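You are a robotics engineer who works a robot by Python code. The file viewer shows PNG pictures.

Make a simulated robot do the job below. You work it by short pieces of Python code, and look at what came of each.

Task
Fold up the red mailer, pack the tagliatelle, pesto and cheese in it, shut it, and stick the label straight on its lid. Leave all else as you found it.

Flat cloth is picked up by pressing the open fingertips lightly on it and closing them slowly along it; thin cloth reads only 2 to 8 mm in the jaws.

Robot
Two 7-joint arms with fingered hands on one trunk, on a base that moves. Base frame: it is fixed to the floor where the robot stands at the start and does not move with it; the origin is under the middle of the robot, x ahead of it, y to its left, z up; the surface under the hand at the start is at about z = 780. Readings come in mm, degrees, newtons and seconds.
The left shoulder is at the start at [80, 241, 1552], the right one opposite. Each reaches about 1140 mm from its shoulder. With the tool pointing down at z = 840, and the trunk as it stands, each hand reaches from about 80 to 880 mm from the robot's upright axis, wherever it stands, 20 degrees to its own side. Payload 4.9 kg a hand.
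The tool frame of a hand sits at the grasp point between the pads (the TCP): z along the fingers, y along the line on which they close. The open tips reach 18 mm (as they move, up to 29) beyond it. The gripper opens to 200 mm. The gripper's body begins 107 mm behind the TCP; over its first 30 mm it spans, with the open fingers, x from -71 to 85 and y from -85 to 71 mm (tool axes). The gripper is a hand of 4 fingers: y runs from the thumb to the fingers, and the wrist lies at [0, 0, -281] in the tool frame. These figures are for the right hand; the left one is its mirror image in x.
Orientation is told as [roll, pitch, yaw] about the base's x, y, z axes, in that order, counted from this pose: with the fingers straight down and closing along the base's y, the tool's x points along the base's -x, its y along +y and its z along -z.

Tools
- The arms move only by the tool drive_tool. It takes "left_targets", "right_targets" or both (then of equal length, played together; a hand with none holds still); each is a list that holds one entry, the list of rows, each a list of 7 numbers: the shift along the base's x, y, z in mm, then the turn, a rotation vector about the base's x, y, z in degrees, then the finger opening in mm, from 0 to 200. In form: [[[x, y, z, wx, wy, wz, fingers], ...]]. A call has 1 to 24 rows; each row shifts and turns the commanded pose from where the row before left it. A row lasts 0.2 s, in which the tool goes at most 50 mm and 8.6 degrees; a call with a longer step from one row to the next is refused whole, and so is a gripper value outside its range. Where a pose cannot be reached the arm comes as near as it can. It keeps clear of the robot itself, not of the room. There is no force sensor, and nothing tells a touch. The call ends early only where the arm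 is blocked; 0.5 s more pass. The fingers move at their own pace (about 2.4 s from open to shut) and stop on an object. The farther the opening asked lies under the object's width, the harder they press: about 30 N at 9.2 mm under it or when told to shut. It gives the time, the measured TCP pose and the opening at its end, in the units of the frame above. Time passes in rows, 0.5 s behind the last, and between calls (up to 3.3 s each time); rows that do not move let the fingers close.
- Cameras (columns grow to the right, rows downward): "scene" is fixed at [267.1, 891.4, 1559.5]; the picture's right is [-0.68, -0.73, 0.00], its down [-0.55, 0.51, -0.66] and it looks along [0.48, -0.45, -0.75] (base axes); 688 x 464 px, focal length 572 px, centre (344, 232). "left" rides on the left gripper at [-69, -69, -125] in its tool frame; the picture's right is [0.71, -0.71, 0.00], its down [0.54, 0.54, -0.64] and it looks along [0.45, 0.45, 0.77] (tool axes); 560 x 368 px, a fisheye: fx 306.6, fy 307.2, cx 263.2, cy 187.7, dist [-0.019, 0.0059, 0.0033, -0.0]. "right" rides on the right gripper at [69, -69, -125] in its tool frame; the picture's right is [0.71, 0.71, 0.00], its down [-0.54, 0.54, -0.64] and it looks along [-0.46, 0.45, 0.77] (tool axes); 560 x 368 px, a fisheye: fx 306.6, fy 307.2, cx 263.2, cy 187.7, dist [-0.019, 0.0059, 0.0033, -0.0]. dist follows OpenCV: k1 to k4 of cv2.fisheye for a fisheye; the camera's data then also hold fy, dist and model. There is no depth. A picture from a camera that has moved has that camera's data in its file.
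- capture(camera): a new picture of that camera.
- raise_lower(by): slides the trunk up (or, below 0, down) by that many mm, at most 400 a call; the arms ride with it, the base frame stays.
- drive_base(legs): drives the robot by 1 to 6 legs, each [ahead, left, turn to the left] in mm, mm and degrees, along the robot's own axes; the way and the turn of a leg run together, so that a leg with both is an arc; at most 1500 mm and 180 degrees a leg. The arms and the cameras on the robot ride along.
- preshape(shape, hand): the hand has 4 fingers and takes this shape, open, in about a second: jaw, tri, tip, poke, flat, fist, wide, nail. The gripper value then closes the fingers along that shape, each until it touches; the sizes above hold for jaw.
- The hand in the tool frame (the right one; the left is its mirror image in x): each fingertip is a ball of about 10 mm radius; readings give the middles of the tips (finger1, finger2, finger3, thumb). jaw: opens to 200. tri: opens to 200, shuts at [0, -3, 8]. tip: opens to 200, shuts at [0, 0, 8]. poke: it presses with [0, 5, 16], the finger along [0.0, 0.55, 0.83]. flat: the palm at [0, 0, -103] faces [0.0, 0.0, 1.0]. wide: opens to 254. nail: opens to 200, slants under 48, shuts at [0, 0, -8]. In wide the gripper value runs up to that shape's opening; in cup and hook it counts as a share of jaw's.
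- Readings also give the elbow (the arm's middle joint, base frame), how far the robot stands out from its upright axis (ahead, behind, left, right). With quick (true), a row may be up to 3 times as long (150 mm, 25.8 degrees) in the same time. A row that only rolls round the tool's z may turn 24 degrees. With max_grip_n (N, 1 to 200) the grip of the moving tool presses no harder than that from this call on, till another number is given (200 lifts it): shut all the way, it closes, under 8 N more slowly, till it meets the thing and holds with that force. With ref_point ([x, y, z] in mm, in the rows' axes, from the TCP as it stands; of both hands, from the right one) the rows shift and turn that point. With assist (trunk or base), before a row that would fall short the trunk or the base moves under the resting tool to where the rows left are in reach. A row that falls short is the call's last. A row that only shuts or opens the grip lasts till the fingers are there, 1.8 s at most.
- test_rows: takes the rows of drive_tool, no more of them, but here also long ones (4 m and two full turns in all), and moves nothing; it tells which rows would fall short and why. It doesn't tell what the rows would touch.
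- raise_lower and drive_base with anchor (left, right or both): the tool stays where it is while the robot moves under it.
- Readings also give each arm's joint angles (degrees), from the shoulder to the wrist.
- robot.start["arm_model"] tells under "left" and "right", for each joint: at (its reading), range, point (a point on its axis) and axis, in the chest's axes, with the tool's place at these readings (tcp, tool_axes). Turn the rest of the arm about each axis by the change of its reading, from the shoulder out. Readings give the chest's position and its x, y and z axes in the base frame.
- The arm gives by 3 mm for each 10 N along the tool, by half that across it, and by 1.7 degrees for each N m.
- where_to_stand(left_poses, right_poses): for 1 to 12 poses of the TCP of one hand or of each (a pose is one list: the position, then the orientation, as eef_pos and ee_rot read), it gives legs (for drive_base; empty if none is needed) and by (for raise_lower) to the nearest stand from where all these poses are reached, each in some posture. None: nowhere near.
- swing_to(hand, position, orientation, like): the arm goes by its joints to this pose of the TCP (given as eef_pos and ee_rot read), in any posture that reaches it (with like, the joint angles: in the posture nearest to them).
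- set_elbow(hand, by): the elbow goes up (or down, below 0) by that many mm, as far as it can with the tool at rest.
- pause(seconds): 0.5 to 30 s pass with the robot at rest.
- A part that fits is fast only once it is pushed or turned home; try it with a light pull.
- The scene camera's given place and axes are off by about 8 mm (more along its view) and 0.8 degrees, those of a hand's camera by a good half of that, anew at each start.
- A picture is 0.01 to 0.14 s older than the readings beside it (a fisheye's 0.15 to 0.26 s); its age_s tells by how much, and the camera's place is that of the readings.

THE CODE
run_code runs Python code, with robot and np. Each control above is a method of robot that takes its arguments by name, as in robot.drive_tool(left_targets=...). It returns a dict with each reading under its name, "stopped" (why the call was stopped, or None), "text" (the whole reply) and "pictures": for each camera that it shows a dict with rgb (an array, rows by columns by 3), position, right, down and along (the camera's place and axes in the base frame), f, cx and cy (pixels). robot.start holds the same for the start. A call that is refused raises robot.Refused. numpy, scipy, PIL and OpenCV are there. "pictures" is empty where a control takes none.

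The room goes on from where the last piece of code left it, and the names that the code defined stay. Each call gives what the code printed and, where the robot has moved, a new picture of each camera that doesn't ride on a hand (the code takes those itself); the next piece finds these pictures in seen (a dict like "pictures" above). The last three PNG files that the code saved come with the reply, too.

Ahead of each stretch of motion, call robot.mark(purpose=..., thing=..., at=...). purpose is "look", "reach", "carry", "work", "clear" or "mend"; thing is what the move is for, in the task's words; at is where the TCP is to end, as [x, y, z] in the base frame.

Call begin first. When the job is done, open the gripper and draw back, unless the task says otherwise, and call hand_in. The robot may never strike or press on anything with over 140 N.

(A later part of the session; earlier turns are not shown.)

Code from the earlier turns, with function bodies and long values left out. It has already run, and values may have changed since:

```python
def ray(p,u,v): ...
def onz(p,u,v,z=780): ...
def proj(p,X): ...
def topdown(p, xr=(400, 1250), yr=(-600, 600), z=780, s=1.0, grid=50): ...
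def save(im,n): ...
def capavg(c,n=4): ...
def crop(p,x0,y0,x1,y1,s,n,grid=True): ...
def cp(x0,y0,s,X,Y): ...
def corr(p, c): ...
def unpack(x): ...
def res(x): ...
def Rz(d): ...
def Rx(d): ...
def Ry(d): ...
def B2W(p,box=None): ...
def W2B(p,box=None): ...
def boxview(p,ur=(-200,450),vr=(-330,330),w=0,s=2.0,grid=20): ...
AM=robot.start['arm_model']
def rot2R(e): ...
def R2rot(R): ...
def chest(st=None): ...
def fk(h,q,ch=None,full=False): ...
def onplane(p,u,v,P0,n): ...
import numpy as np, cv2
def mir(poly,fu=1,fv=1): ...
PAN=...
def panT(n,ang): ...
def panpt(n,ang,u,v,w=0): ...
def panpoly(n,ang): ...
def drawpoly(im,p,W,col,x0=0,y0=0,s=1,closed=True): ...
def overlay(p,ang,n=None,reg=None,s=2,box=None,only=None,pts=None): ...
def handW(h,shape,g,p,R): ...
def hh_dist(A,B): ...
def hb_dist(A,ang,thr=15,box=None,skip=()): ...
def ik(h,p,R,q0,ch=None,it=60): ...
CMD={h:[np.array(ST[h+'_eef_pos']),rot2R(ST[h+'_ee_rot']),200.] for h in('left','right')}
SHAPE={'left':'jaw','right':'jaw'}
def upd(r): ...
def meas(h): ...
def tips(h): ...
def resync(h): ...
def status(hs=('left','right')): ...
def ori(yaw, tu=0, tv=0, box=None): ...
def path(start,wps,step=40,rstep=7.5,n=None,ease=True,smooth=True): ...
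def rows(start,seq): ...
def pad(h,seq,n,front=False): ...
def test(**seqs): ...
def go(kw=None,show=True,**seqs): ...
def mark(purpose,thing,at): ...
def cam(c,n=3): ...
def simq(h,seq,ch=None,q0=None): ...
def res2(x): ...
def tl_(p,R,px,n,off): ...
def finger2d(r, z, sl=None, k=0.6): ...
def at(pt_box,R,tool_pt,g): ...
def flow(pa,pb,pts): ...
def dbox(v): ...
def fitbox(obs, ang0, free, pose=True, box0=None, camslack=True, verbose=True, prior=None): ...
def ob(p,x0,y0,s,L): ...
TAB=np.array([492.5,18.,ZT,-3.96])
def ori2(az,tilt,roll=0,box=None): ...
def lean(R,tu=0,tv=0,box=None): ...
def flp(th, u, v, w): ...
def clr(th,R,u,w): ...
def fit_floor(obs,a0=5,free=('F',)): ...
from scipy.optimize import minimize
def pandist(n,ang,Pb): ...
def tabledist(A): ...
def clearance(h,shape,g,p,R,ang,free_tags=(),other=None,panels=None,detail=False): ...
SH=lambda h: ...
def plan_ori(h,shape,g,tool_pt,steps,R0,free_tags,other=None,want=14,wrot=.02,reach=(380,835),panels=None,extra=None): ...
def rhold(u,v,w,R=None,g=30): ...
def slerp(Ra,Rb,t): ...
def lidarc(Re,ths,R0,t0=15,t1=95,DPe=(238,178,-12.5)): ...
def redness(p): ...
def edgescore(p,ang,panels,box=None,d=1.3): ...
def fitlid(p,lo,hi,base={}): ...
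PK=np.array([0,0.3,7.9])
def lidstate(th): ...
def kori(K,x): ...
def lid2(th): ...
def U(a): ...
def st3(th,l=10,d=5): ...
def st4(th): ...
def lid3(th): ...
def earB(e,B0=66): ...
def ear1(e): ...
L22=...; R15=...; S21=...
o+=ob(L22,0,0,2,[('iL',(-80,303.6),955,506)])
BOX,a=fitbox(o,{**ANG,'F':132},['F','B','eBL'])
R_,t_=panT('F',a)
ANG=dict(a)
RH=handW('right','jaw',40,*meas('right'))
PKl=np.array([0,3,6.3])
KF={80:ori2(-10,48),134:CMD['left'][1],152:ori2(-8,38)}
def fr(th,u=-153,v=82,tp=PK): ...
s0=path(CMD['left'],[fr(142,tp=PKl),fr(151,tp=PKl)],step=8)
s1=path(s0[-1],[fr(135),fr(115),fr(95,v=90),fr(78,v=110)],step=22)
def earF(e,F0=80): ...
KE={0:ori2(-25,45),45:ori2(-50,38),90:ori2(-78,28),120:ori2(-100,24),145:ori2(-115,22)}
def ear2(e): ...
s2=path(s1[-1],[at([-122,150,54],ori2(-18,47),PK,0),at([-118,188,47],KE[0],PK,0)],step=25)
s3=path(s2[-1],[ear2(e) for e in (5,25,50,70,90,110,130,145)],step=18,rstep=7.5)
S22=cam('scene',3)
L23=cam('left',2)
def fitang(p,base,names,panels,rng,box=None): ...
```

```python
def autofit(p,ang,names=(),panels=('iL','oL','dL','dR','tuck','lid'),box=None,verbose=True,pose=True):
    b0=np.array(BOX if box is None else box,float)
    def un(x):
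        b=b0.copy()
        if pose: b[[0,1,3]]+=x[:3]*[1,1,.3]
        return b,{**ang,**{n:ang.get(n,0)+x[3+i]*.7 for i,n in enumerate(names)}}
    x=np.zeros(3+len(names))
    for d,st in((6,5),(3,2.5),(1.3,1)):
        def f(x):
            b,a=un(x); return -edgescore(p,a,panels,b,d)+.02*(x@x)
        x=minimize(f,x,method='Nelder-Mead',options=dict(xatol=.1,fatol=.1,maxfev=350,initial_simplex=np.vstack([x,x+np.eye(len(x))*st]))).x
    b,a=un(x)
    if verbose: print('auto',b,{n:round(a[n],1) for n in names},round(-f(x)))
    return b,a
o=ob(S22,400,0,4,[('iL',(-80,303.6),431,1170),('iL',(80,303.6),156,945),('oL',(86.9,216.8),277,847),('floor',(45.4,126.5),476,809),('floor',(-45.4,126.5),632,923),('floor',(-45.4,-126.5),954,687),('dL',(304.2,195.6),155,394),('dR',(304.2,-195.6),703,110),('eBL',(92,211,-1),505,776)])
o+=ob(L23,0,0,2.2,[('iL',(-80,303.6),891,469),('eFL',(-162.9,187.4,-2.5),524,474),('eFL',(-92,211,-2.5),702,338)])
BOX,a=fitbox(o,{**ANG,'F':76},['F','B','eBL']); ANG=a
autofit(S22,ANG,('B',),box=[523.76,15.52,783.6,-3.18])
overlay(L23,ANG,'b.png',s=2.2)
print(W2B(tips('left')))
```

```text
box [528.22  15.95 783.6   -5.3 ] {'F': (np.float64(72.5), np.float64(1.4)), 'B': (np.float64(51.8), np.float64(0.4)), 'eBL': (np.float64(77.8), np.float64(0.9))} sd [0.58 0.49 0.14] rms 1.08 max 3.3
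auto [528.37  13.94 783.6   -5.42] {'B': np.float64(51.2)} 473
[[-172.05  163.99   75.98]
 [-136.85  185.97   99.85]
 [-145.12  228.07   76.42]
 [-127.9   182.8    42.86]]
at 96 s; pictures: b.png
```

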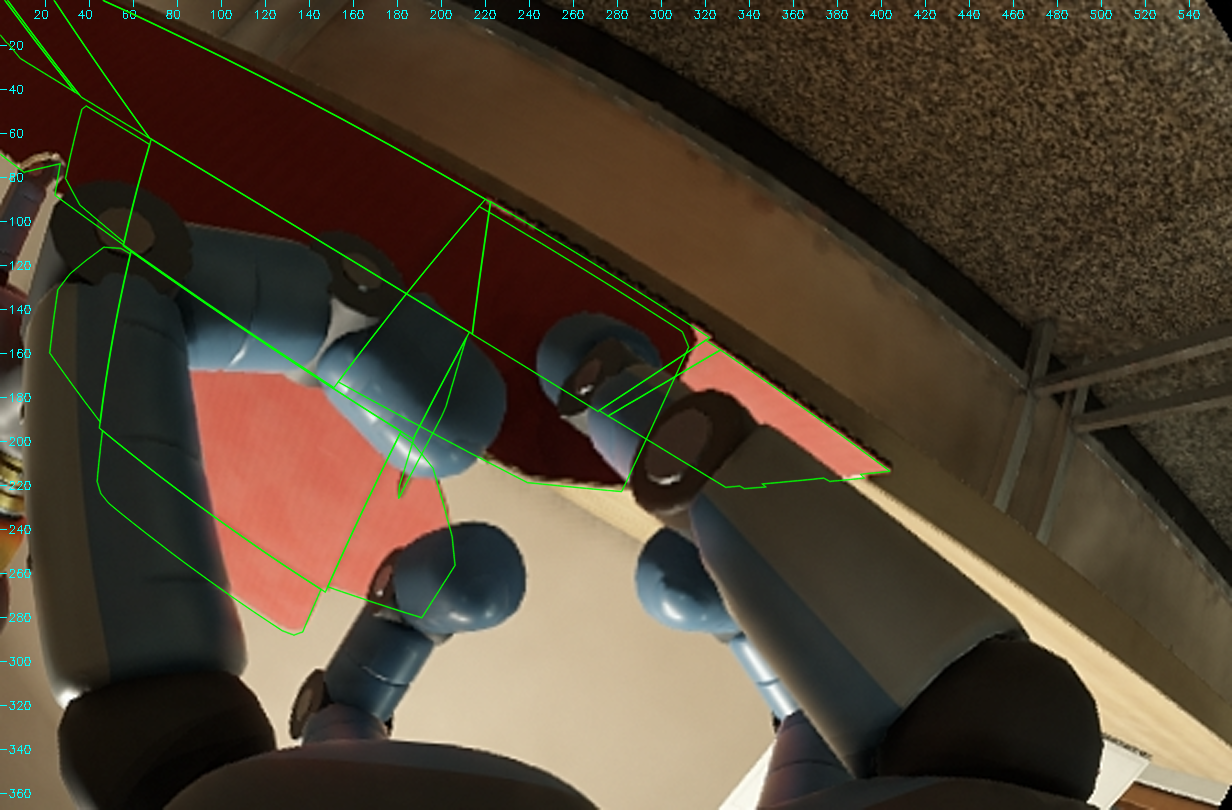

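```python
resync('left'); ANG['F']=73; RH=handW('right','jaw',40,*meas('right'))
def earF(e,F0=73): return {**ANG,'F':F0+np.interp(e,[0,90,120,145],[0,0,-7,-13]),'eFL':e}
KE={0:ori2(-25,45),45:ori2(-50,38),90:ori2(-78,28),120:ori2(-100,24),145:ori2(-115,22)}
def ear2(e): return at(panpt('eFL',earF(e),-132,192,-12.5),kori(KE,e),PK,0)
for e in (0,30,70,90,110,130,143):
    a_=ear2(e); print(e,W2B(a_[0]+a_[1]@PK).round(0),clearance('left','poke',0,a_[0],a_[1],earF(e),(32,37),RH,detail=15))
s3=path(CMD['left'],[ear2(e) for e in (0,25,50,70,90,110,130,143)],step=18,rstep=7.5); print(len(s3)); r=test(left=s3)
if 'every row is in reach' in r['text']:
    mark('work','red mailer: left front ear',s3[-1][0])
    go(left=s3)
    S23=cam('scene',3); L24=cam('left',2)
    b,a=autofit(S23,earF(143),('B',))
    overlay(S23,earF(143),'a.png',(400,0,688,320),4); overlay(L24,earF(143),'b.png',s=2.2)
```

```text
0 [-111.  192.   40.] {'eFL': (14.0, 17)}
30 [-80. 190.  50.] {}
70 [-48. 163.  60.] {}
90 [-40. 142.  62.] {'eFL': (13.6, 1)}
110 [-45. 121.  66.] {}
130 [-57. 100.  66.] {}
143 [-68.  88.  63.] {}
15
every row is in reach
left fingertips at the last pose, as now bent (base frame): [[447.0, 143.0, 891.0], [462.0, 98.0, 904.0], [507.0, 109.0, 891.0], [469.0, 110.0, 848.0]]
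["left joints allow a turn about the tool's z of: [90.0, -280.0]"]
t 99.7 stopped None base [-1.0, -3.8, -0.0] chest [4.1, 0.8, 1551.2]
left p [471.4 112.5 855.9] box [-65.5  90.9  72.3] err [ 0.7 -0.2  1.8] rerr [-0.1  0.2  0.1] g 0.0 
   q [-106.2, -30.3, 71.8, 99.5, 50.7, -86.4, -83.3] elbow [177.8, 437.2, 1157.7] 
   tips [[-34.9, -0.4, -39.1], [-1.0, 33.4, -38.8], [34.6, -0.1, -38.9], [0.7, 0.7, 7.2]]
right p [561.  -47.9 802.8] box [ 38.5 -60.5  19.2] err [ 1.  -0.6  6.7] rerr [-0.1  0.1 -0.1] g 40.7 
   q [8.0, 9.3, -35.1, 83.7, 5.2, -91.3, -108.2] elbow [188.2, -235.2, 1115.8] 
   tips [[30.4, 0.1, 8.5], [-1.6, 29.5, 7.7], [-30.1, 0.0, 9.2], [0.1, -30.1, 7.8]]
auto [527.4   14.09 783.6   -5.57] {'B': np.float64(50.9)} 444
at 100 s; pictures: scene, a.png, b.png
```

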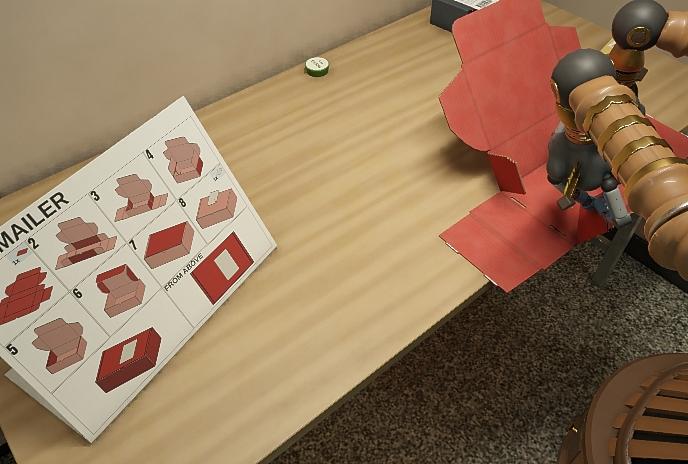

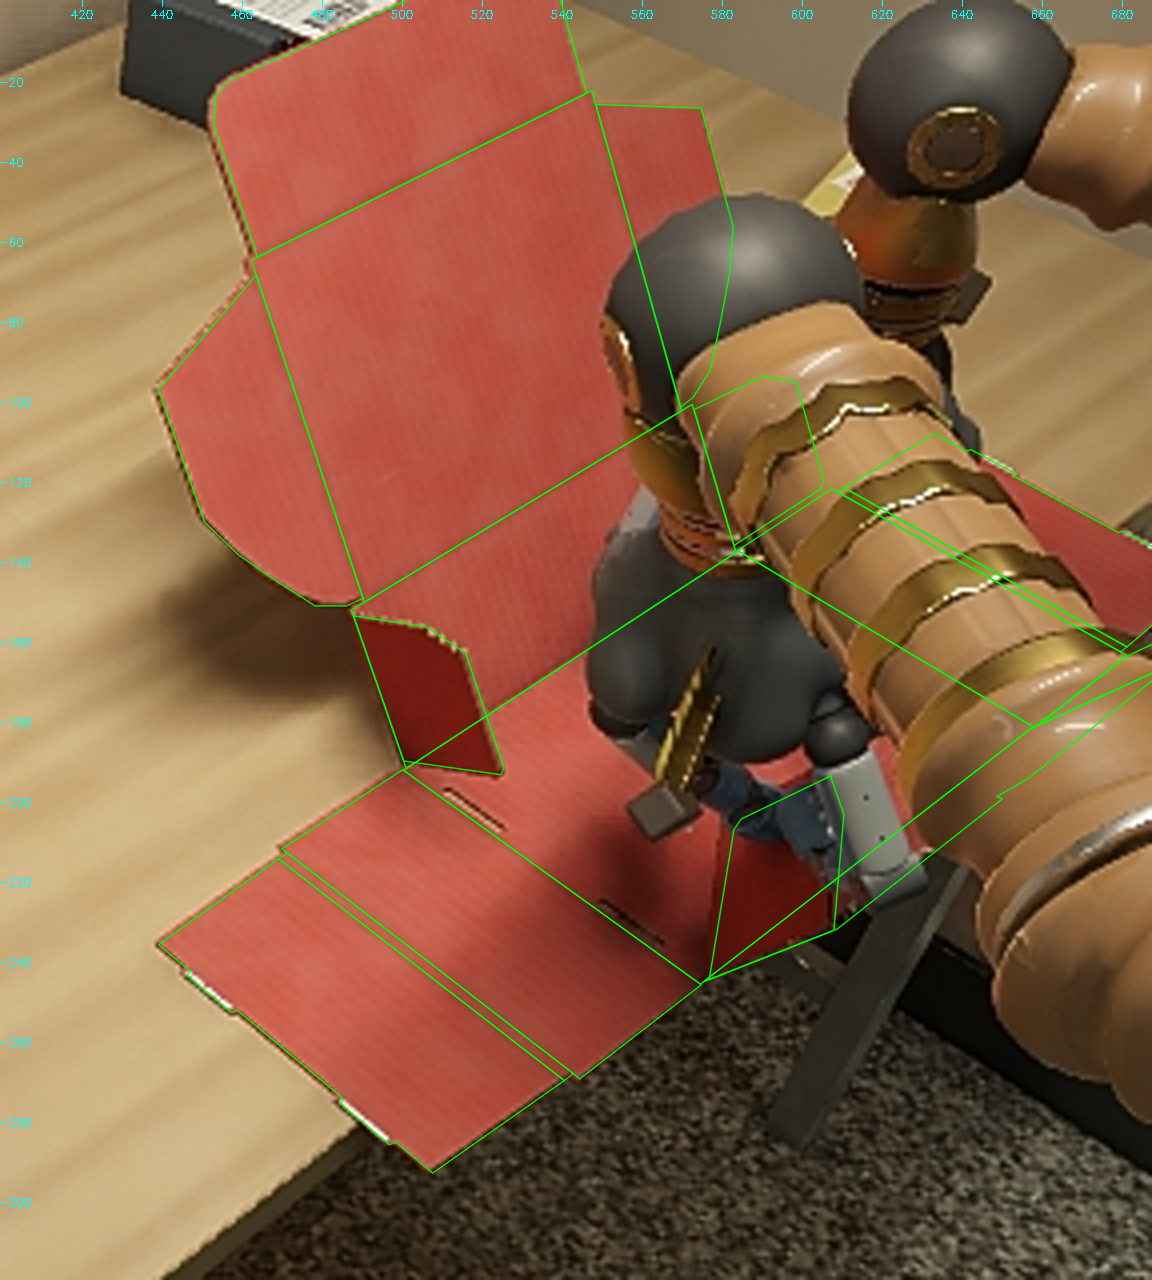

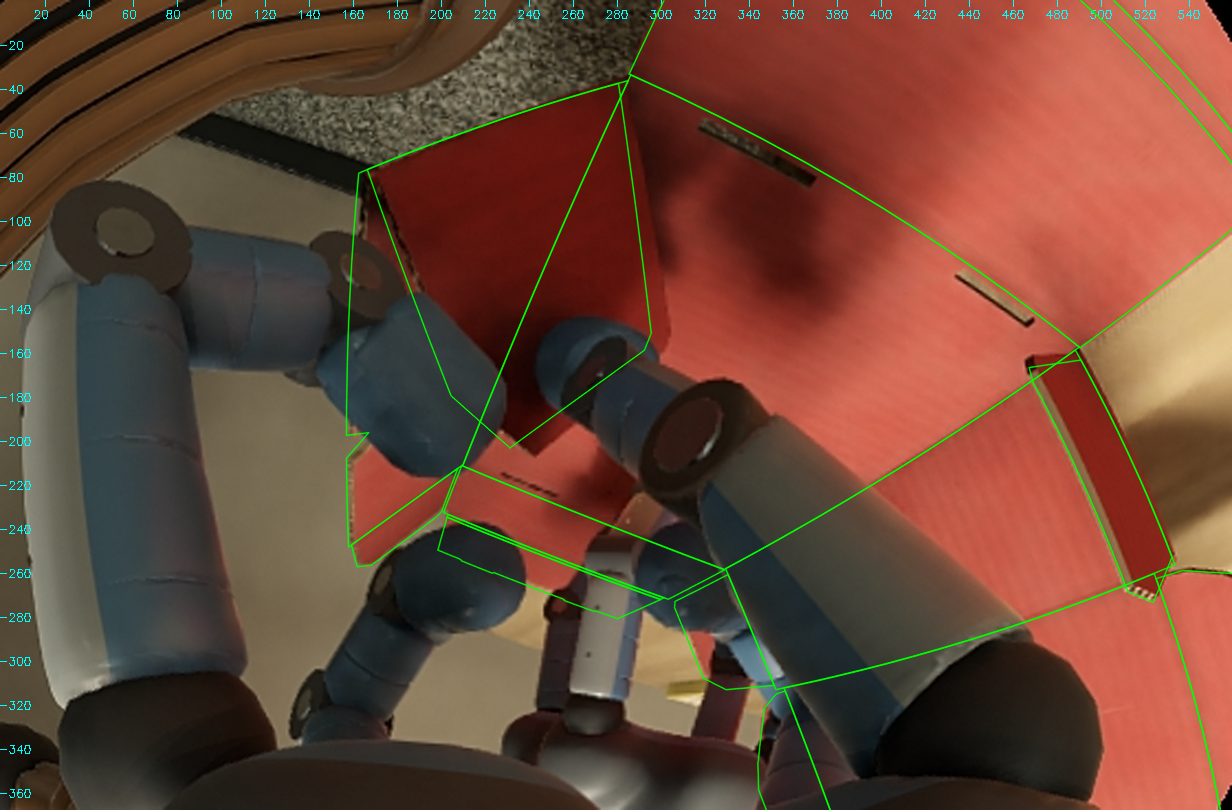

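```python
import inspect
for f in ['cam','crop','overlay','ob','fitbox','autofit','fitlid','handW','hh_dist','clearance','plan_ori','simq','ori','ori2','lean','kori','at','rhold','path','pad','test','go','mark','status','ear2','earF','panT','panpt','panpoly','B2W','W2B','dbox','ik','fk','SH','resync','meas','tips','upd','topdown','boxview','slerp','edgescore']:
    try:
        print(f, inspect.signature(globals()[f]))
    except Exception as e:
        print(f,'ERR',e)
print(ANG); print(BOX); print(CMD); print(SHAPE)
print(PAN)
p=cam('scene','s.png')
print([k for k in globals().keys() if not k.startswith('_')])
```

```text
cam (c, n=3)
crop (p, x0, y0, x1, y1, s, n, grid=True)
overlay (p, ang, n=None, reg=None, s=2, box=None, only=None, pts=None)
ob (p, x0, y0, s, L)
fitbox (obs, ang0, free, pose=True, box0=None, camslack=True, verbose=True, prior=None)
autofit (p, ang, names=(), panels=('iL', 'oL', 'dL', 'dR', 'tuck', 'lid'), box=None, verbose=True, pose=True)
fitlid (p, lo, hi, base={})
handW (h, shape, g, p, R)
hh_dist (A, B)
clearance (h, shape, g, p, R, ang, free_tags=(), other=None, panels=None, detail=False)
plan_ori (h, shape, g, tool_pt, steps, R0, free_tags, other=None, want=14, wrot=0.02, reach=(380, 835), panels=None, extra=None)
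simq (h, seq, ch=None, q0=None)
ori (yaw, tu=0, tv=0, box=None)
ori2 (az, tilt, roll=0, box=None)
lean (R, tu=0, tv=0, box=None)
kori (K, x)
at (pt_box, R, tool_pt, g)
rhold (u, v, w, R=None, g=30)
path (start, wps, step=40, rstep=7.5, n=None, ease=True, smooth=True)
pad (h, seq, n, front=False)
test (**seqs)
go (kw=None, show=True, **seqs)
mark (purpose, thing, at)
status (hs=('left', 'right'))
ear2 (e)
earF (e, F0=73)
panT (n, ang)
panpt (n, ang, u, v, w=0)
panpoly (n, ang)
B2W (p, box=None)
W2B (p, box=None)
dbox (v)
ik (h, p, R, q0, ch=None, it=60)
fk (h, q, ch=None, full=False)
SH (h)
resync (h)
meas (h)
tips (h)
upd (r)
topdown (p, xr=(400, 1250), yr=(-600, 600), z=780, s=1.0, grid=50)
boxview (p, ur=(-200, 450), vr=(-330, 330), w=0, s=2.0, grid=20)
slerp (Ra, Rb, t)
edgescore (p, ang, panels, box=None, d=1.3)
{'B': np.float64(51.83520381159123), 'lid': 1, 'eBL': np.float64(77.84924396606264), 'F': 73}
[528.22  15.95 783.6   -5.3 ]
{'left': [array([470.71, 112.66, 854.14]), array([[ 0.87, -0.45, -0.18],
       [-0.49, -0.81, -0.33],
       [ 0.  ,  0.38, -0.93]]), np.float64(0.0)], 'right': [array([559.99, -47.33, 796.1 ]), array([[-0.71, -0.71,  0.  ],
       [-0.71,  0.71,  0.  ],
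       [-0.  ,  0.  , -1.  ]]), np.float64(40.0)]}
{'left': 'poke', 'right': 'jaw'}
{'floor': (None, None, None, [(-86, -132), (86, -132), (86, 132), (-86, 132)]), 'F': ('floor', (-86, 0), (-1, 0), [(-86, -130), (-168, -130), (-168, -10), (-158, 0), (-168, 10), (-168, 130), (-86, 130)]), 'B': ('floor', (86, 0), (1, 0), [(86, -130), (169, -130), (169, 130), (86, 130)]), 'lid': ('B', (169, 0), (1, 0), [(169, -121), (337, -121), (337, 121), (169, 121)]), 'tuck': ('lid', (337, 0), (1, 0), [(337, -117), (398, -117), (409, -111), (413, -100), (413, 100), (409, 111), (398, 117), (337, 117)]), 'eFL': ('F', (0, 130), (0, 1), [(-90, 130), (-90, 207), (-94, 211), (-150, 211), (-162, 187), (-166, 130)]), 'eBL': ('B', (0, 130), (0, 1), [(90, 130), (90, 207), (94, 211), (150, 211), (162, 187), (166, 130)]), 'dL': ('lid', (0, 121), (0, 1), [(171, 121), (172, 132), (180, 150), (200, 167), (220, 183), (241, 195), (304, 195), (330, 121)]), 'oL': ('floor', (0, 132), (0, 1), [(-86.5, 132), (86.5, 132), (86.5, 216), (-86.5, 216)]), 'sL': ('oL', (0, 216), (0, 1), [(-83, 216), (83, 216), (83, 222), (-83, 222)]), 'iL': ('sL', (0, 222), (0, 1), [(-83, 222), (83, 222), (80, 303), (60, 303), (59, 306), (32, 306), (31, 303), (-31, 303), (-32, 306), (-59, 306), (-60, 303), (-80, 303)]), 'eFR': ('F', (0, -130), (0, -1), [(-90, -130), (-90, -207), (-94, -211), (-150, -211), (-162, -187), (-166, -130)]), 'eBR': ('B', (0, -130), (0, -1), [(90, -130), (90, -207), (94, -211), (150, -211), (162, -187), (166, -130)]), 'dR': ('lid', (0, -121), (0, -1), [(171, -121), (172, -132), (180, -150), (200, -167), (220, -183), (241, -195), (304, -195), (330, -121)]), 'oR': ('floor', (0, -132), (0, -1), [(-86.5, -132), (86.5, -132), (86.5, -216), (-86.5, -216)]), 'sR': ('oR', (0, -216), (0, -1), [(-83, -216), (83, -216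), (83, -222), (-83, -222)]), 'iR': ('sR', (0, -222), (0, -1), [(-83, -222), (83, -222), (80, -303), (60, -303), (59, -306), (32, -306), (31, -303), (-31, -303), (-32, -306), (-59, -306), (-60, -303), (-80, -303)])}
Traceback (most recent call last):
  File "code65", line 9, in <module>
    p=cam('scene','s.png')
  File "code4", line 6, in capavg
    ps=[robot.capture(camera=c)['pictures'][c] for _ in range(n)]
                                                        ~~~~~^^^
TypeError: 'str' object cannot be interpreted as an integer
at 100 s; pictures: none, as the robot has not moved
```

```python
ps=cam('scene'); pl=cam('left'); pr=cam('right')
A=dict(ANG); A['F']=62; A['eFL']=140
crop(ps,0,0,688,464,2,'s.png',grid=False)
overlay(pl,A,'l.png'); overlay(pr,A,'r.png')
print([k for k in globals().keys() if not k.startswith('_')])
status()
```

```text
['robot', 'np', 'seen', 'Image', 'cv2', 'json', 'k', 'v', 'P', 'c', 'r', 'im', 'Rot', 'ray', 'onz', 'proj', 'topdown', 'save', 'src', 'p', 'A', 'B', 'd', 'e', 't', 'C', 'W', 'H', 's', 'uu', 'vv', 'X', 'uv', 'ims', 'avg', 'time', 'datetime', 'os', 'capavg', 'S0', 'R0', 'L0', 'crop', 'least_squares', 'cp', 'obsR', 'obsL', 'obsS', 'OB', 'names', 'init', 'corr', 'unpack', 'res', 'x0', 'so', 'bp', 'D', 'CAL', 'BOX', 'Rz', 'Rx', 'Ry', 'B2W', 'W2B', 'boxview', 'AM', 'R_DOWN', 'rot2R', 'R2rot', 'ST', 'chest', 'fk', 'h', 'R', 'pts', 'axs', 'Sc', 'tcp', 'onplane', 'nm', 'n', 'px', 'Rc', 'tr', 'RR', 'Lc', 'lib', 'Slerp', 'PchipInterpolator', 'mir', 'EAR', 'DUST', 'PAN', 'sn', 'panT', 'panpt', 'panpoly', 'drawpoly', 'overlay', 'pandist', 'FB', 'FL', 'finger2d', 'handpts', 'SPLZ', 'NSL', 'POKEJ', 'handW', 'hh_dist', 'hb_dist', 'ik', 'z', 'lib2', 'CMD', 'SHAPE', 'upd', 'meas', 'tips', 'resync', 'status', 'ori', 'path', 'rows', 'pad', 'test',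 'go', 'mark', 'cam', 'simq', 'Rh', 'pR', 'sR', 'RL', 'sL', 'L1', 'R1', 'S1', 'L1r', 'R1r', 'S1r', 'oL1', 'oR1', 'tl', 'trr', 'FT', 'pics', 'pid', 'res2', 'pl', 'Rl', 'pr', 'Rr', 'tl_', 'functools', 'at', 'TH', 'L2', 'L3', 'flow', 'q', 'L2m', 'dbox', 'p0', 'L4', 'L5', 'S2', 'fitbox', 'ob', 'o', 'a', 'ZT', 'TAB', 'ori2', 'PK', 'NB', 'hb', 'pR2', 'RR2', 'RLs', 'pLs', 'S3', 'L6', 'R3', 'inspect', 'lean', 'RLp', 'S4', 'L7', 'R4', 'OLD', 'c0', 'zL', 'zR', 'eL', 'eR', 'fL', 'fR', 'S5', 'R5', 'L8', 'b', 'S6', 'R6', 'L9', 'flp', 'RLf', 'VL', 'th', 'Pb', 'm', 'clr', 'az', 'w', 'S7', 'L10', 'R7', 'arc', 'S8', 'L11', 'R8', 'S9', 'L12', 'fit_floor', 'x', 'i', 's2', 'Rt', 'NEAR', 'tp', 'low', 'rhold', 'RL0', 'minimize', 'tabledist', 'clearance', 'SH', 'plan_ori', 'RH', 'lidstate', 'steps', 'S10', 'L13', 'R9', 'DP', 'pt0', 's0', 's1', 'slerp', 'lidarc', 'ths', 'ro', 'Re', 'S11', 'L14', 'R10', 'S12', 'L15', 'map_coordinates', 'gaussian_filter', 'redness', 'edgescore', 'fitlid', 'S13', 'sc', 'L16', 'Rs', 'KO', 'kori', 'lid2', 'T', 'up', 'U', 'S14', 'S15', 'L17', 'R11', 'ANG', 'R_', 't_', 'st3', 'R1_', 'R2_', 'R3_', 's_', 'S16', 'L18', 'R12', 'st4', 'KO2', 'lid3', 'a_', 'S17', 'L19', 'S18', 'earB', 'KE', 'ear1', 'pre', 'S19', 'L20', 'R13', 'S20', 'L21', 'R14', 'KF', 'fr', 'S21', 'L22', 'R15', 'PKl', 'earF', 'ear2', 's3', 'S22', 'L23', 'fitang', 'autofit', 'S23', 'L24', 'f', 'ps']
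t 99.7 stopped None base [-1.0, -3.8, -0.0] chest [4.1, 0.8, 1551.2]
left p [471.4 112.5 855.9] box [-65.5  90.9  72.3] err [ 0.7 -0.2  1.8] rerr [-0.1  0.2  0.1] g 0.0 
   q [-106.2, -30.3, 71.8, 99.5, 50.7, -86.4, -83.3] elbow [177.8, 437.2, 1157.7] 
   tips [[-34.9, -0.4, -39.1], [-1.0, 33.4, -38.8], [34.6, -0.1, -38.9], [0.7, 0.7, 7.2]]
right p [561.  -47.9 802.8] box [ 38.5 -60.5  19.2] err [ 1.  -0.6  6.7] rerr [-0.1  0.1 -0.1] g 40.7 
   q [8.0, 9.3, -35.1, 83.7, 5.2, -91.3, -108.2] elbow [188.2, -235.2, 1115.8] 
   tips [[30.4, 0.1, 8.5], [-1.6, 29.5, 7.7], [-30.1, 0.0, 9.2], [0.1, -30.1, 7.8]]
at 100 s; pictures: s.png, l.png, r.png
```

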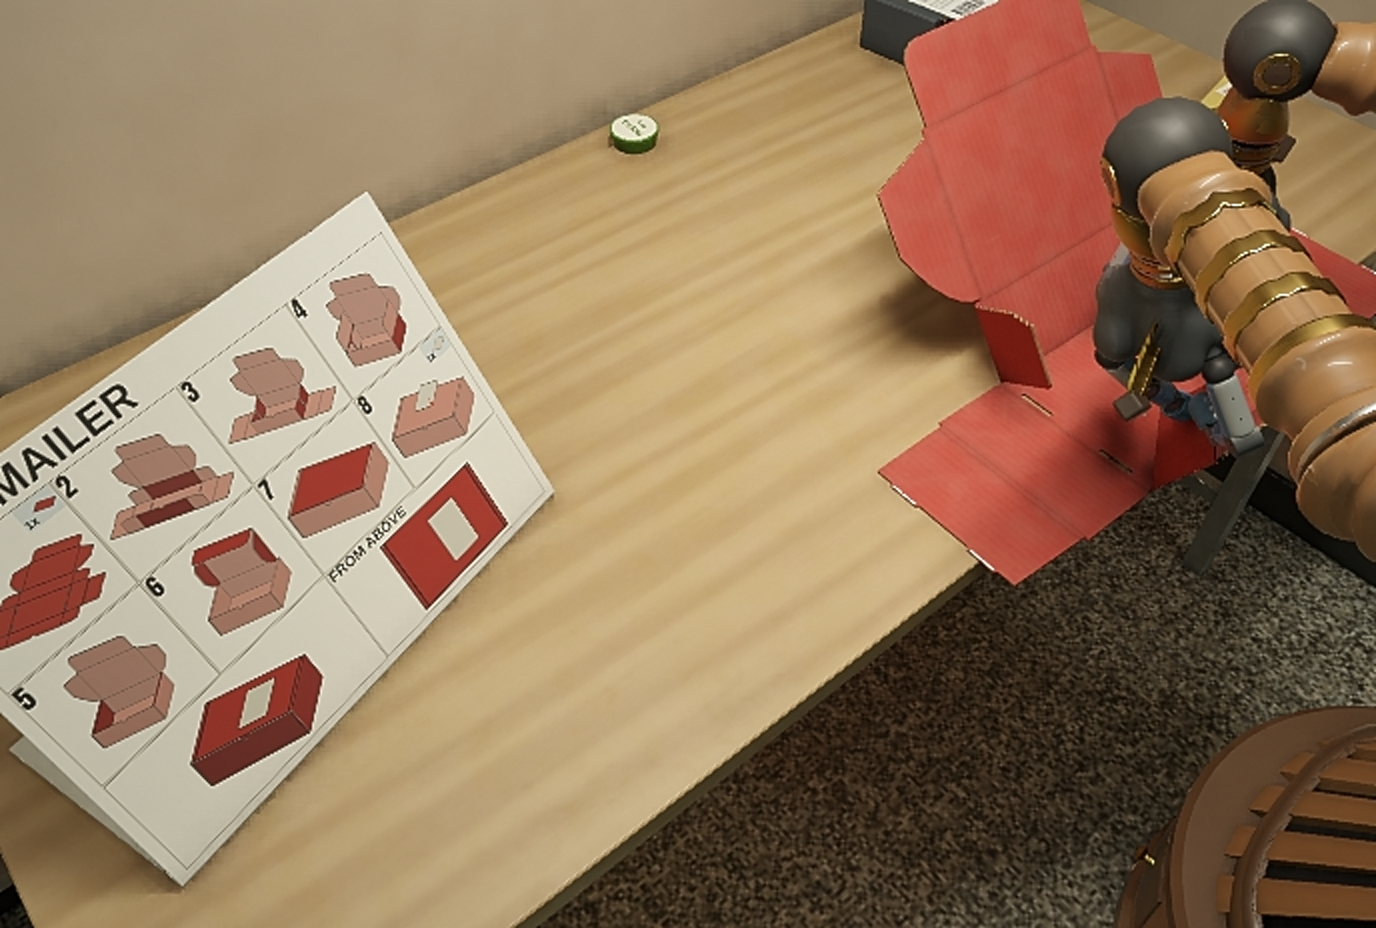

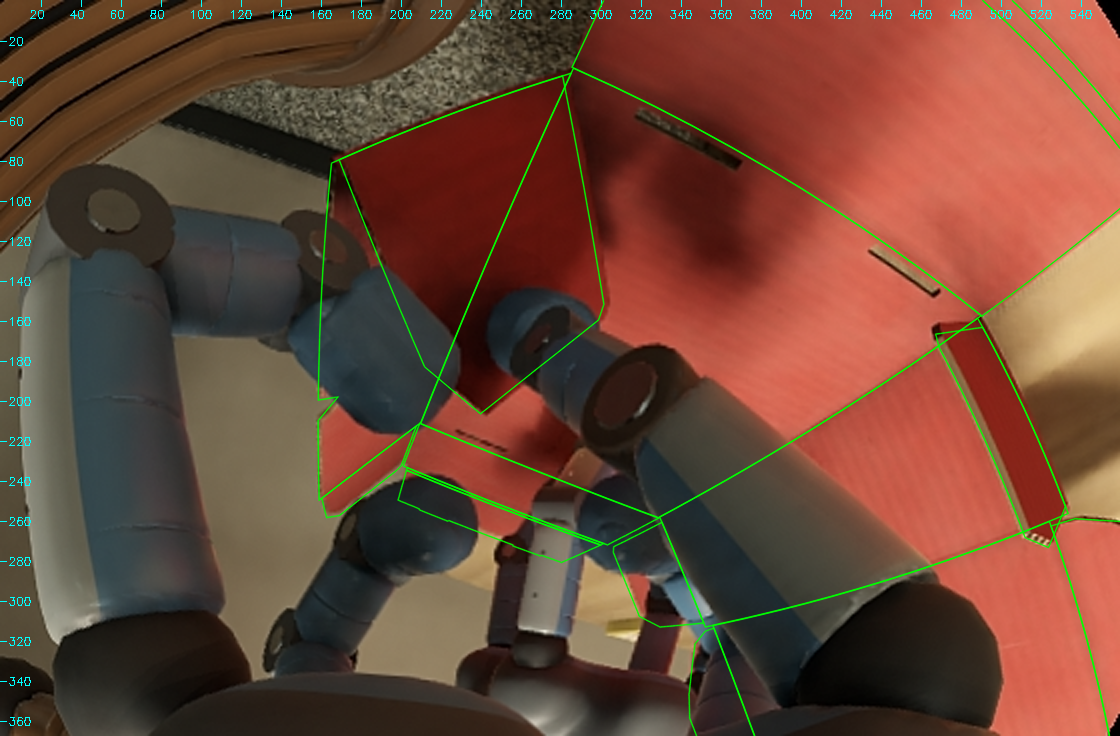

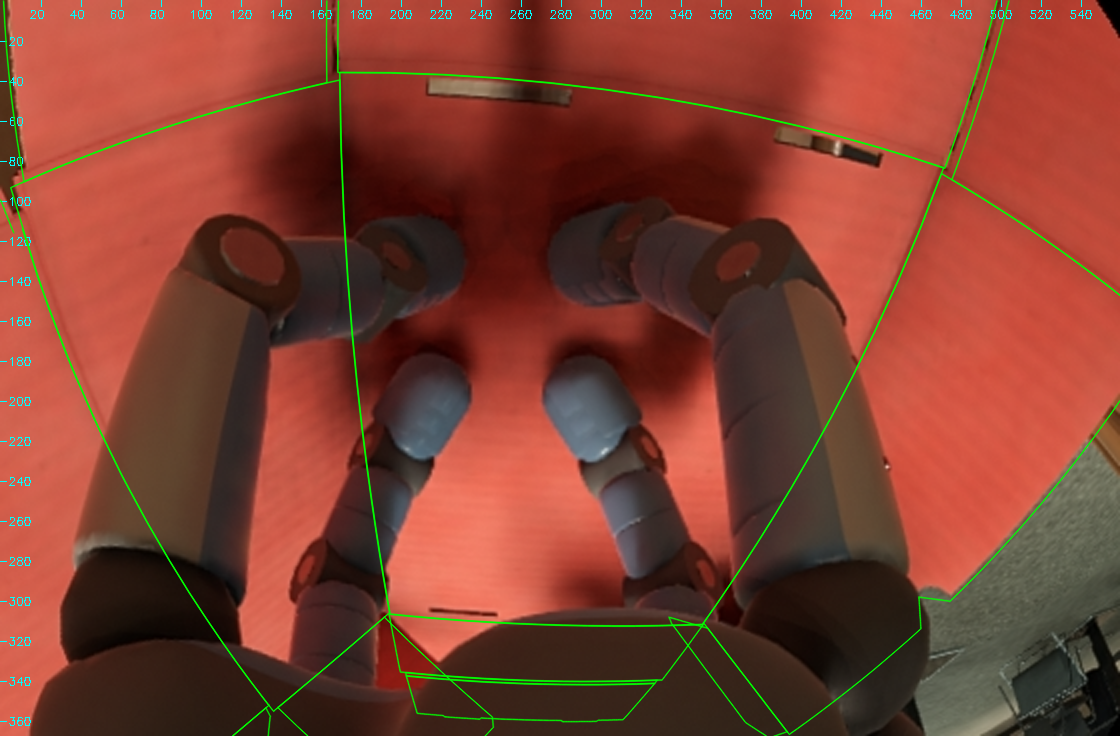

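```python
BOX=np.array([527.8,15,783.6,-5.45])
print(AM['right']['range'],AM['left']['range'])
def unit(v): v=np.array(v,float); return v/np.linalg.norm(v)
def jawR(h,z,c,box=None):
    # tool z along z (box frame), hand camera toward c (box frame)
    z=unit(z); c=np.array(c,float); c=unit(c-z*(c@z)); mx=1 if h=='right' else -1
    ct=unit([mx,-1,0]); T=np.stack([ct,np.cross([0,0,1],ct),[0,0,1]],1); Wm=np.stack([c,np.cross(z,c),z],1)
    b=BOX if box is None else box
    return Rz(b[3])@Wm@T.T
def pinchB(beta,s0=72,v0=-110,t=15,yaw=0,g=30,back=0,side=1):
    b=np.radians(beta); es=np.array([np.cos(b),0,np.sin(b)]); n=np.array([-np.sin(b),0,np.cos(b)]); ev=np.array([0,1.,0])
    z=np.cos(np.radians(t))*ev-np.sin(np.radians(t))*es; z=np.cos(np.radians(yaw))*z-np.sin(np.radians(yaw))*n
    R=jawR('right',z,side*n); c=np.array([86,0,-1.15])+s0*es+v0*ev-back*z
    return [B2W(c)-R@np.array([0,0,8.]),R,g]
A=dict(ANG); A['F']=62; A['eFL']=76
for side in (1,-1):
  for s0,t,yaw in ((72,15,0),(72,15,8),(80,12,8),(100,10,8)):
    for beta in (51,88):
        P_=pinchB(beta,s0,-110,t,yaw,36,side=side); seq=path(CMD['right'],[P_],n=20)
        q=simq('right',seq); A['B']=beta
        wr=P_[0]-281*P_[1][:,2]
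        print(side,s0,t,yaw,beta,q[-1].round(0),'reach',np.linalg.norm(wr-SH('right')).round(),hb_dist(handW('right','jaw',36,*P_[:2]),A,12),'low',(handW('right','jaw',36,*P_[:2])[:,2]-handW('right','jaw',36,*P_[:2])[:,3]).min().round(1)-781.3)
```

```text
[[-107.0, 107.0], [-66.0, 124.0], [-147.0, 147.0], [2.0, 147.0], [-164.0, 164.0], [-115.0, 115.0], [-172.0, 172.0]] [[-107.0, 107.0], [-66.0, 124.0], [-147.0, 147.0], [2.0, 147.0], [-164.0, 164.0], [-115.0, 115.0], [-172.0, 172.0]]
1 72 15 0 51 [ 18.  42. -70.   7. 137. -88. -53.  26.] reach 894.0 {'B': (8.1, 27), 'lid': (8.2, 17), 'dR': (7.7, 50)} low -5.699999999999932
1 72 15 0 88 [ 16.  16.  -1.  50.  72. -93. -69.   0.] reach 813.0 {'B': (7.4, 27), 'lid': (7.6, 17), 'dR': (7.7, 50)} low 31.100000000000023
1 72 15 8 51 [ 12.  29.   8.  27.  64. -92. -42.   0.] reach 855.0 {'B': (7.9, 27), 'lid': (8.1, 17), 'eBR': (11.5, 27), 'dR': (11.0, 50)} low 0.7000000000000455
1 72 15 8 88 [ 18.   9.  -2.  60.  75. -87. -66.   0.] reach 787.0 {'B': (7.2, 27), 'lid': (7.4, 17), 'eBR': (10.9, 27), 'dR': (11.4, 50)} low 32.80000000000007
1 80 12 8 51 [ 15.  41.   8.   2.  65. -87. -54.   3.] reach 856.0 {'B': (7.9, 27), 'lid': (8.2, 17), 'dR': (11.8, 17)} low 4.0
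1 80 12 8 88 [ 18.  10.  -1.  58.  78. -88. -67.   0.] reach 793.0 {'B': (7.2, 27), 'lid': (7.5, 17), 'eBR': (11.5, 27), 'dR': (11.3, 17)} low 36.200000000000045
1 100 10 8 51 [ 15.  42.   9.   2.  66. -88. -54.   4.] reach 855.0 {'B': (7.9, 27), 'lid': (8.2, 27), 'dR': (9.2, 27)} low 17.700000000000045
1 100 10 8 88 [ 18.   9.  -1.  60.  80. -90. -65.   0.] reach 785.0 {'B': (7.2, 27), 'lid': (7.5, 27), 'eBR': (11.8, 22), 'dR': (8.6, 27)} low 51.200000000000045
-1 72 15 0 51 [  79.   20.  -84.   62.   81.  -79. -172.  224.] reach 894.0 {'B': (8.1, 7), 'lid': (8.2, 37), 'dR': (7.7, 50)} low -5.699999999999932
-1 72 15 0 88 [-107.  -51.   48.   96.   67.   -8. -172.  120.] reach 813.0 {'B': (7.4, 7), 'lid': (7.6, 37), 'dR': (7.7, 50)} low 31.100000000000023
-1 72 15 8 51 [  77.   33. -104.   66.   97.  -59. -172.  190.] reach 855.0 {'B': (7.9, 7), 'lid': (8.1, 37), 'eBR': (11.5, 7), 'dR': (11.0, 50)} low 0.7000000000000455
-1 72 15 8 88 [-107.  -51.   46.   94.   67.   -1. -172.   99.] reach 787.0 {'B': (7.2, 7), 'lid': (7.4, 37), 'eBR': (10.9, 7), 'dR': (11.4, 50)} low 32.80000000000007
-1 80 12 8 51 [  79.   32. -104.   66.   98.  -59. -172.  192.] reach 856.0 {'B': (7.9, 7), 'lid': (8.2, 37), 'dR': (11.8, 37)} low 4.0
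-1 80 12 8 88 [-107.  -26.   85.   61.  -64.   64.  -67.   23.] reach 793.0 {'B': (7.2, 7), 'lid': (7.5, 37), 'eBR': (11.5, 7), 'dR': (11.3, 37)} low 36.200000000000045
-1 100 10 8 51 [  80.   30. -102.   66.   97.  -62. -172.  196.] reach 855.0 {'B': (7.9, 7), 'lid': (8.2, 7), 'dR': (9.2, 7)} low 17.700000000000045
-1 100 10 8 88 [-107.  -27.   84.   63.  -60.   64.  -68.   16.] reach 785.0 {'B': (7.2, 7), 'lid': (7.5, 7), 'eBR': (11.8, 2), 'dR': (8.6, 7)} low 51.200000000000045
at 100 s; pictures: none, as the robot has not moved
```

```python
for s0,t,yaw in ((88,12,8),(88,12,4),(88,12,0)):
    P_=pinchB(52,s0,-110,t,yaw,36); Pb_=pinchB(52,s0,-110,t,yaw,36,back=110)
    print(s0,t,yaw,W2B(Pb_[0]).round())
    seq=path(CMD['right'],[Pb_,P_],n=20); test(right=seq)
def rollpose(Ap,Bp,tau,cam=(0,1,0)):
    # Ap: back-inner tip (u,v,w), Bp: back-outer tip (v,w) ; tau: lean toward the robot
    Ap=np.array(Ap,float); Bq=np.array([Ap[0],Bp[0],Bp[1]],float); d=np.linalg.norm(Ap-Bq); e1=(Ap-Bq)/d
    up=np.array([0,e1[2],-e1[1]]); ta=np.radians(tau); e2=np.cos(ta)*np.array([1,0,0])+np.sin(ta)*up; z=np.sin(ta)*np.array([1,0,0])-np.cos(ta)*up
    c=(Ap+Bq)/2-e2*d/2; cd={'out':-e1,'in':e1,'front':-e2,'back':e2}[cam]
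    R=jawR('left',z,cd); g=2*(d/np.sqrt(2)-10)
    return [B2W(c)-R@np.array([0,0,8.]),R,g]
for cm in ('out','in','front','back'):
    K=[rollpose((-50,185,112),(185,42),30,cm),rollpose((-45,92,100),(146,55),35,cm),rollpose((-55,95,65),(144.5,55),20,cm),rollpose((-70,113.7,50),(144.5,50),3,cm)]
    seq=path(CMD['left'],K[:1],n=20); q=simq('left',seq)[-1]; print(cm,q.round())
    for k0,k1 in zip(K[:-1],K[1:]):
        q=simq('left',path(k0,[k1],n=10),q0=q[:7])[-1]; print('   ',q.round(),k1[2].round())
```

```text
88 12 8 [ 142. -224.   97.]
every row is in reach
right fingertips at the last pose, as now bent (base frame): [[652.0, -102.0, 880.0], [685.0, -111.0, 854.0], [659.0, -117.0, 822.0], [626.0, -109.0, 847.0]]
88 12 4 [ 149. -225.   93.]
right hand would fall short: row 12, 13, 14, 15, 16, 17, 18, 19, 20 (row 12: the arm is stretched; short by 6.0 mm and 7.0 degrees; the last pose is in reach with the trunk moved by -100.0 mm; with assist the robot looks for a place from which the rows are in reach)
right fingertips at the last pose, as now bent (base frame): [[652.0, -104.0, 881.0], [685.0, -110.0, 854.0], [659.0, -116.0, 822.0], [625.0, -110.0, 848.0]]
88 12 0 [ 155. -225.   88.]
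right hand would fall short: row 10, 11, 12, 13, 14, 15, 16, 17, 18, 19, 20 (row 10: the arm is stretched; short by 6.0 mm and 5.0 degrees; the last pose is in reach with the trunk moved by -150.0 mm; with assist the robot looks for a place from which the rows are in reach)
right fingertips at the last pose, as now bent (base frame): [[652.0, -105.0, 881.0], [685.0, -109.0, 854.0], [659.0, -115.0, 822.0], [626.0, -112.0, 848.0]]
out [ -56.  -20.   58.   65.  117.  -80. -170.    0.]
    [ -50.  -35.   28.  107.   54.  -34. -129.    0.] 79.0
    [ -51.  -26.   27.  114.   15.  -69. -113.    0.] 51.0
    [ -55.  -13.   33.  109.    6.  -95. -117.    0.] 24.0
in [-53. -19.  58.  65. 114. -81.  11.   0.]
    [-47. -34.  28. 107.  54. -36.  49.   0.] 79.0
    [-48. -25.  26. 114.  14. -69.  65.   0.] 51.0
    [-52. -13.  31. 109.   6. -95.  62.   0.] 24.0
front [-48. -16.  58.  65. 109. -85. -77.   0.]
    [-41. -33.  26. 107.  55. -39. -45.   0.] 79.0
    [-43. -24.  23. 114.  14. -70. -27.   0.] 51.0
    [-46. -12.  27. 109.   5. -95. -30.   0.] 24.0
back [-107.  -50.   29.   65.   23.   64. -122.    0.]
    [ -86.  -50.   32.  107.   13.  -14. -153.    0.] 79.0
    [-105.  -51.   42.  114.   18.  -56. -156.    0.] 51.0
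    [-107.  -39.   54.  110.   28.  -82. -172.    8.] 24.0
at 100 s; pictures: scene
```

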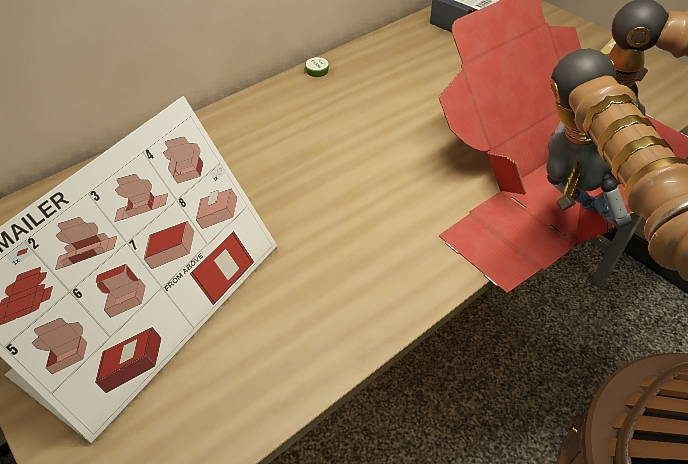

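```python
for e in (140,120,100,80,65):
    k=ear2(e); print(e,W2B(k[0]+k[1]@PK).round(1) if len(k)==3 else k)
print('table edge u at v=290,0,-290', [ (W2B(np.array([TAB[0],TAB[1],781.3])+Rz(TAB[3])@np.array([0,s,0]))).round(1) for s in (290,0,-290)])
print(clearance('left','poke',0,*CMD['left'][:2],dict(A,B=52,eFL=140),detail=True))
def chk(h,shape,seq,ang,thr=8,other=None,oshape='jaw'):
    for i,(p,R,g) in enumerate(seq):
        a=ang(i) if callable(ang) else ang
        Hh=handW(h,shape,g,p,R); o=hb_dist(Hh,a,thr)
        td=tabledist(Hh[:,:3])-Hh[:,3]
        s=''
        if other is not None:
            k=other[min(i,len(other)-1)]; s=hh_dist(Hh,handW('left' if h=='right' else 'right',oshape,k[2],k[0],k[1]))
        print(i,W2B(p).round(),round(float(g)),o,'tab',round(float(td.min())),int(Hh[td.argmin(),4]),s)
RLf=ori2(-72,55,0)
print(W2B(RLf@np.array([-69,-69,-125.])+B2W([0,0,0])).round(), W2B(RLf@np.array([0,-60,-47.])+B2W([0,0,0])).round())
wl=[ear2(120),ear2(100),ear2(80),at((-55,185,62),slerp(ear2(80)[1],RLf,.2),PK,0),at((-65,280,45),slerp(ear2(80)[1],RLf,.7),PK,0),at((-70,326,8),RLf,PK,0),at((-70,322,-17),RLf,PK,0),at((-66,288,-17),RLf,PK,0)]
sL=path(CMD['left'],wl)
Ppre=pinchB(52,88,-110,12,8,40,back=125); Ppin=pinchB(52,88,-110,12,8,40)
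R0_=CMD['right'][1]
wr=[[B2W([35,-70,45]),R0_,40],[B2W([45,-170,90]),slerp(R0_,Ppre[1],.4),40],[B2W([95,-245,115]),slerp(R0_,Ppre[1],.8),40],Ppre]
sR=[list(CMD['right'])]*3+path(CMD['right'],wr)
print(len(sL),len(sR))
A=dict(B=52,lid=1,eBL=77,F=62,eFL=76)
chk('left','poke',sL,A,other=sR); chk('right','jaw',sR,A)
print(simq('left',sL)[::3].round()); print(simq('right',sR)[::3].round())
test(left=sL,right=sR);
```

```text
140 [-64.8  90.5  64.1]
120 [-49.9 109.8  66.4]
100 [-41.6 131.5  64.3]
80 [-43.1 153.1  61.2]
65 [-50.8 167.5  58.9]
table edge u at v=290,0,-290 [array([-43. , 289.5,  -2.3]), array([-35.4,  -0.4,  -2.3]), array([ -27.9, -290.3,   -2.3])]
{'eFL': (-5.3, 37)}
[-109.  114.   15.] [-23.  69. -22.]
14 25
Traceback (most recent call last):
  File "code70", line 24, in <module>
    chk('left','poke',sL,A,other=sR); chk('right','jaw',sR,A)
    ~~~^^^^^^^^^^^^^^^^^^^^^^^^^^^^^
  File "code70", line 9, in chk
    td=tabledist(Hh[:,:3])-Hh[:,3]
       ~~~~~~~~~^^^^^^^^^^
  File "code36", line 12, in tabledist
    return np.where((dx==0)&(q[:,2]<0),q[:,2],np.hypot(dx,dz))-A[:,3]
                                                               ~^^^^^
IndexError: index 3 is out of bounds for axis 1 with size 3
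at 100 s; pictures: none, as the robot has not moved
```

```python
def chk(h,shape,seq,ang,thr=8,other=None,oshape='jaw',every=1):
    for i,(p,R,g) in enumerate(seq):
        if i%every and i!=len(seq)-1: continue
        a=ang(i) if callable(ang) else ang
        Hh=handW(h,shape,g,p,R); o=hb_dist(Hh,a,thr)
        td=tabledist(Hh)
        s=''
        if other is not None:
            k=other[min(i,len(other)-1)]; s=hh_dist(Hh,handW('left' if h=='right' else 'right',oshape,k[2],k[0],k[1]))
        print(i,W2B(p).round(),round(float(g)),o,'tab',round(float(td.min())),int(Hh[td.argmin(),4]),s)
chk('left','poke',sL,A,other=sR); chk('right','jaw',sR,A)
print(simq('left',sL)[::3].round()); print(simq('right',sR)[::3].round())
test(left=sL,right=sR);
```

```text
0 [-61.  97.  72.] 0 {'eFL': (6.0, 31)} tab 63 37 (62.1, 20, 50)
1 [-52. 108.  73.] 0 {'eFL': (-0.7, 31)} tab 62 37 (70.6, 10, 50)
2 [-47. 119.  73.] 0 {'eFL': (-6.8, 31)} tab 61 37 (72.2, 10, 50)
3 [-42. 129.  72.] 0 {'eFL': (-7.9, 31)} tab 59 37 (78.5, 10, 50)
4 [-42. 139.  71.] 0 {'eFL': (-10.1, 32)} tab 58 37 (102.9, 10, 50)
5 [-43. 148.  68.] 0 {'eFL': (-10.1, 32)} tab 56 37 (130.7, 10, 10)
6 [-49. 168.  68.] 0 {'eFL': (2.4, 37)} tab 56 37 (166.9, 10, 10)
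7 [-58. 206.  68.] 0 {} tab 58 37 (228.2, 10, 10)
8 [-63. 244.  62.] 0 {} tab 54 37 (288.8, 10, 10)
9 [-66. 280.  52.] 0 {} tab 46 37 (348.8, 10, 10)
10 [-70. 316.  35.] 0 {} tab 33 37 (409.1, 11, 11)
11 [-72. 332.   4.] 0 {} tab 14 21 (446.1, 11, 11)
12 [-70. 314. -13.] 0 {'iL': (2.1, 37)} tab -3 21 (445.0, 11, 11)
13 [-68. 294. -13.] 0 {'iL': (0.6, 32)} tab -3 21 (442.3, 11, 11)
0 [ 38. -59.  12.] 40 {'floor': (-5.5, 7)} tab -3 7 
1 [ 38. -59.  12.] 40 {'floor': (-5.5, 7)} tab -3 7 
2 [ 38. -59.  12.] 40 {'floor': (-5.5, 7)} tab -3 7 
3 [ 36. -65.  34.] 40 {} tab 18 7 
4 [ 36. -77.  52.] 40 {} tab 35 37 
5 [ 37. -90.  61.] 40 {} tab 42 37 
6 [  38. -103.   68.] 40 {} tab 47 37 
7 [  39. -116.   74.] 40 {} tab 51 37 
8 [  41. -129.   78.] 40 {} tab 53 37 
9 [  42. -141.   82.] 40 {} tab 56 37 
10 [  43. -154.   85.] 40 {} tab 58 37 
11 [  45. -165.   88.] 40 {} tab 61 37 
12 [  46. -177.   92.] 40 {} tab 64 37 
13 [  49. -189.   97.] 40 {} tab 68 37 
14 [  54. -202.  101.] 40 {} tab 72 27 
15 [  61. -215.  105.] 40 {} tab 74 27 
16 [  68. -226.  109.] 40 {} tab 75 21 
17 [  76. -235.  112.] 40 {} tab 74 21 
18 [  84. -242.  114.] 40 {} tab 73 21 
19 [  92. -245.  115.] 40 {} tab 71 21 
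20 [ 100. -245.  115.] 40 {} tab 68 20 
21 [ 111. -243.  112.] 40 {} tab 61 20 
22 [ 123. -242.  108.] 40 {} tab 53 20 
23 [ 137. -240.  103.] 40 {} tab 44 20 
24 [ 142. -239.  101.] 40 {} tab 41 20 
[[-106.  -30.   73.   99.   51.  -86.  -82.    0.]
 [ -93.  -27.   70.  100.   49.  -81.  -72.    0.]
 [ -75.  -28.   60.  102.   53.  -72.  -66.    0.]
 [ -73.  -31.   70.   86.   79.  -73.  -93.    0.]
 [ -86.  -29.   84.   61.   91.  -75. -114.    0.]]
[[   8.   10.  -35.   82.    6.  -90. -108.    0.]
 [   9.    9.  -35.   86.    5.  -93. -109.    0.]
 [  12.   12.  -29.   86.   16. -103. -102.    0.]
 [  14.   15.  -22.   80.   27. -109.  -93.    0.]
 [  17.   18.  -15.   72.   36. -113.  -83.    0.]
 [  22.   22.  -11.   62.   45. -115.  -72.    0.]
 [  24.   26.   -4.   50.   51. -114.  -62.    0.]
 [  24.   29.    2.   40.   57. -109.  -50.    0.]
 [  24.   32.    7.   29.   61. -102.  -43.    0.]]
every row is in reach
left fingertips at the last pose, as now bent (base frame): [[446.0, 338.0, 794.0], [485.0, 327.0, 822.0], [514.0, 353.0, 794.0], [489.0, 308.0, 768.0]]
right fingertips at the last pose, as now bent (base frame): [[643.0, -223.0, 911.0], [676.0, -232.0, 885.0], [650.0, -238.0, 854.0], [616.0, -230.0, 878.0]]
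at 100 s; pictures: scene
```

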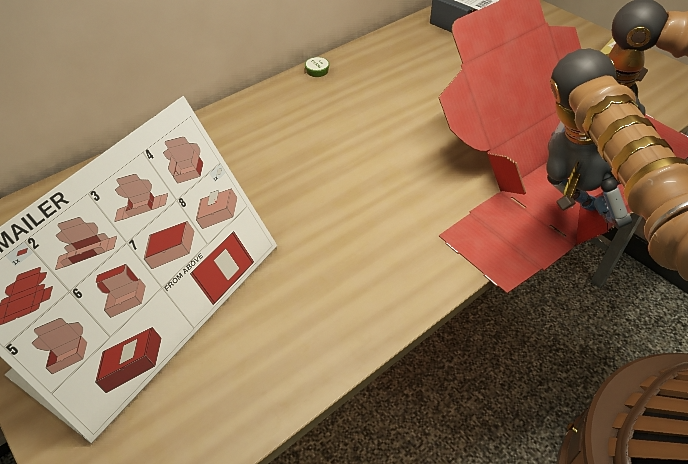

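```python
RLf=ori2(-68,47,0)
wl=[ear2(120),ear2(100),ear2(80),at((-55,185,62),slerp(ear2(80)[1],RLf,.2),PK,0),at((-68,280,48),slerp(ear2(80)[1],RLf,.7),PK,0),at((-72,340,20),RLf,PK,0)]
sL=path(CMD['left'],wl,n=16)
sR=[list(CMD['right'])]*4+path(CMD['right'],wr,rstep=8.3)
print(len(sL),len(sR))
mark('reach','back wall and left side flap of the mailer',Ppre[0])
go(left=sL,right=sR)
ps=cam('scene'); pl=cam('left'); pr=cam('right')
A=dict(B=52,lid=1,eBL=77,F=62,eFL=76)
overlay(ps,A,'s.png',reg=(400,0,688,320),s=3); overlay(pl,A,'l.png'); overlay(pr,A,'r.png');
```

```text
16 24
["left joints allow a turn about the tool's z of: [70.0, -280.0]", "right joints allow a turn about the tool's z of: [210.0, -130.0]"]
t 105.5 stopped None base [-1.0, -3.8, -0.0] chest [5.0, 0.6, 1551.2]
left p [488.  366.5 810.2] box [-73.  346.1  26.6] err [1.3 0.5 1.4] rerr [ 0.1  0.1 -0.1] g 0.0 
   q [-72.9, -29.5, 78.0, 77.3, 79.0, -75.9, -100.4] elbow [54.3, 458.1, 1156.7] 
   tips [[-34.9, -0.4, -39.1], [-1.0, 33.4, -38.8], [34.6, -0.1, -38.9], [0.0, -0.5, 8.0]]
right p [ 645.3 -239.5  883.9] box [ 141.1 -242.2  100.3] err [-1.6 -3.2 -0.9] rerr [ 0.  -0.2 -0.1] g 41.5 
   q [24.7, 30.3, 5.2, 31.6, 63.0, -102.8, -41.9] elbow [316.4, -353.1, 1184.8] 
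   tips [[30.4, 0.1, 8.5], [-0.3, 30.0, 7.8], [-30.1, 0.0, 9.2], [0.1, -30.1, 7.8]]
at 105 s; pictures: scene, s.png, l.png, r.png
```

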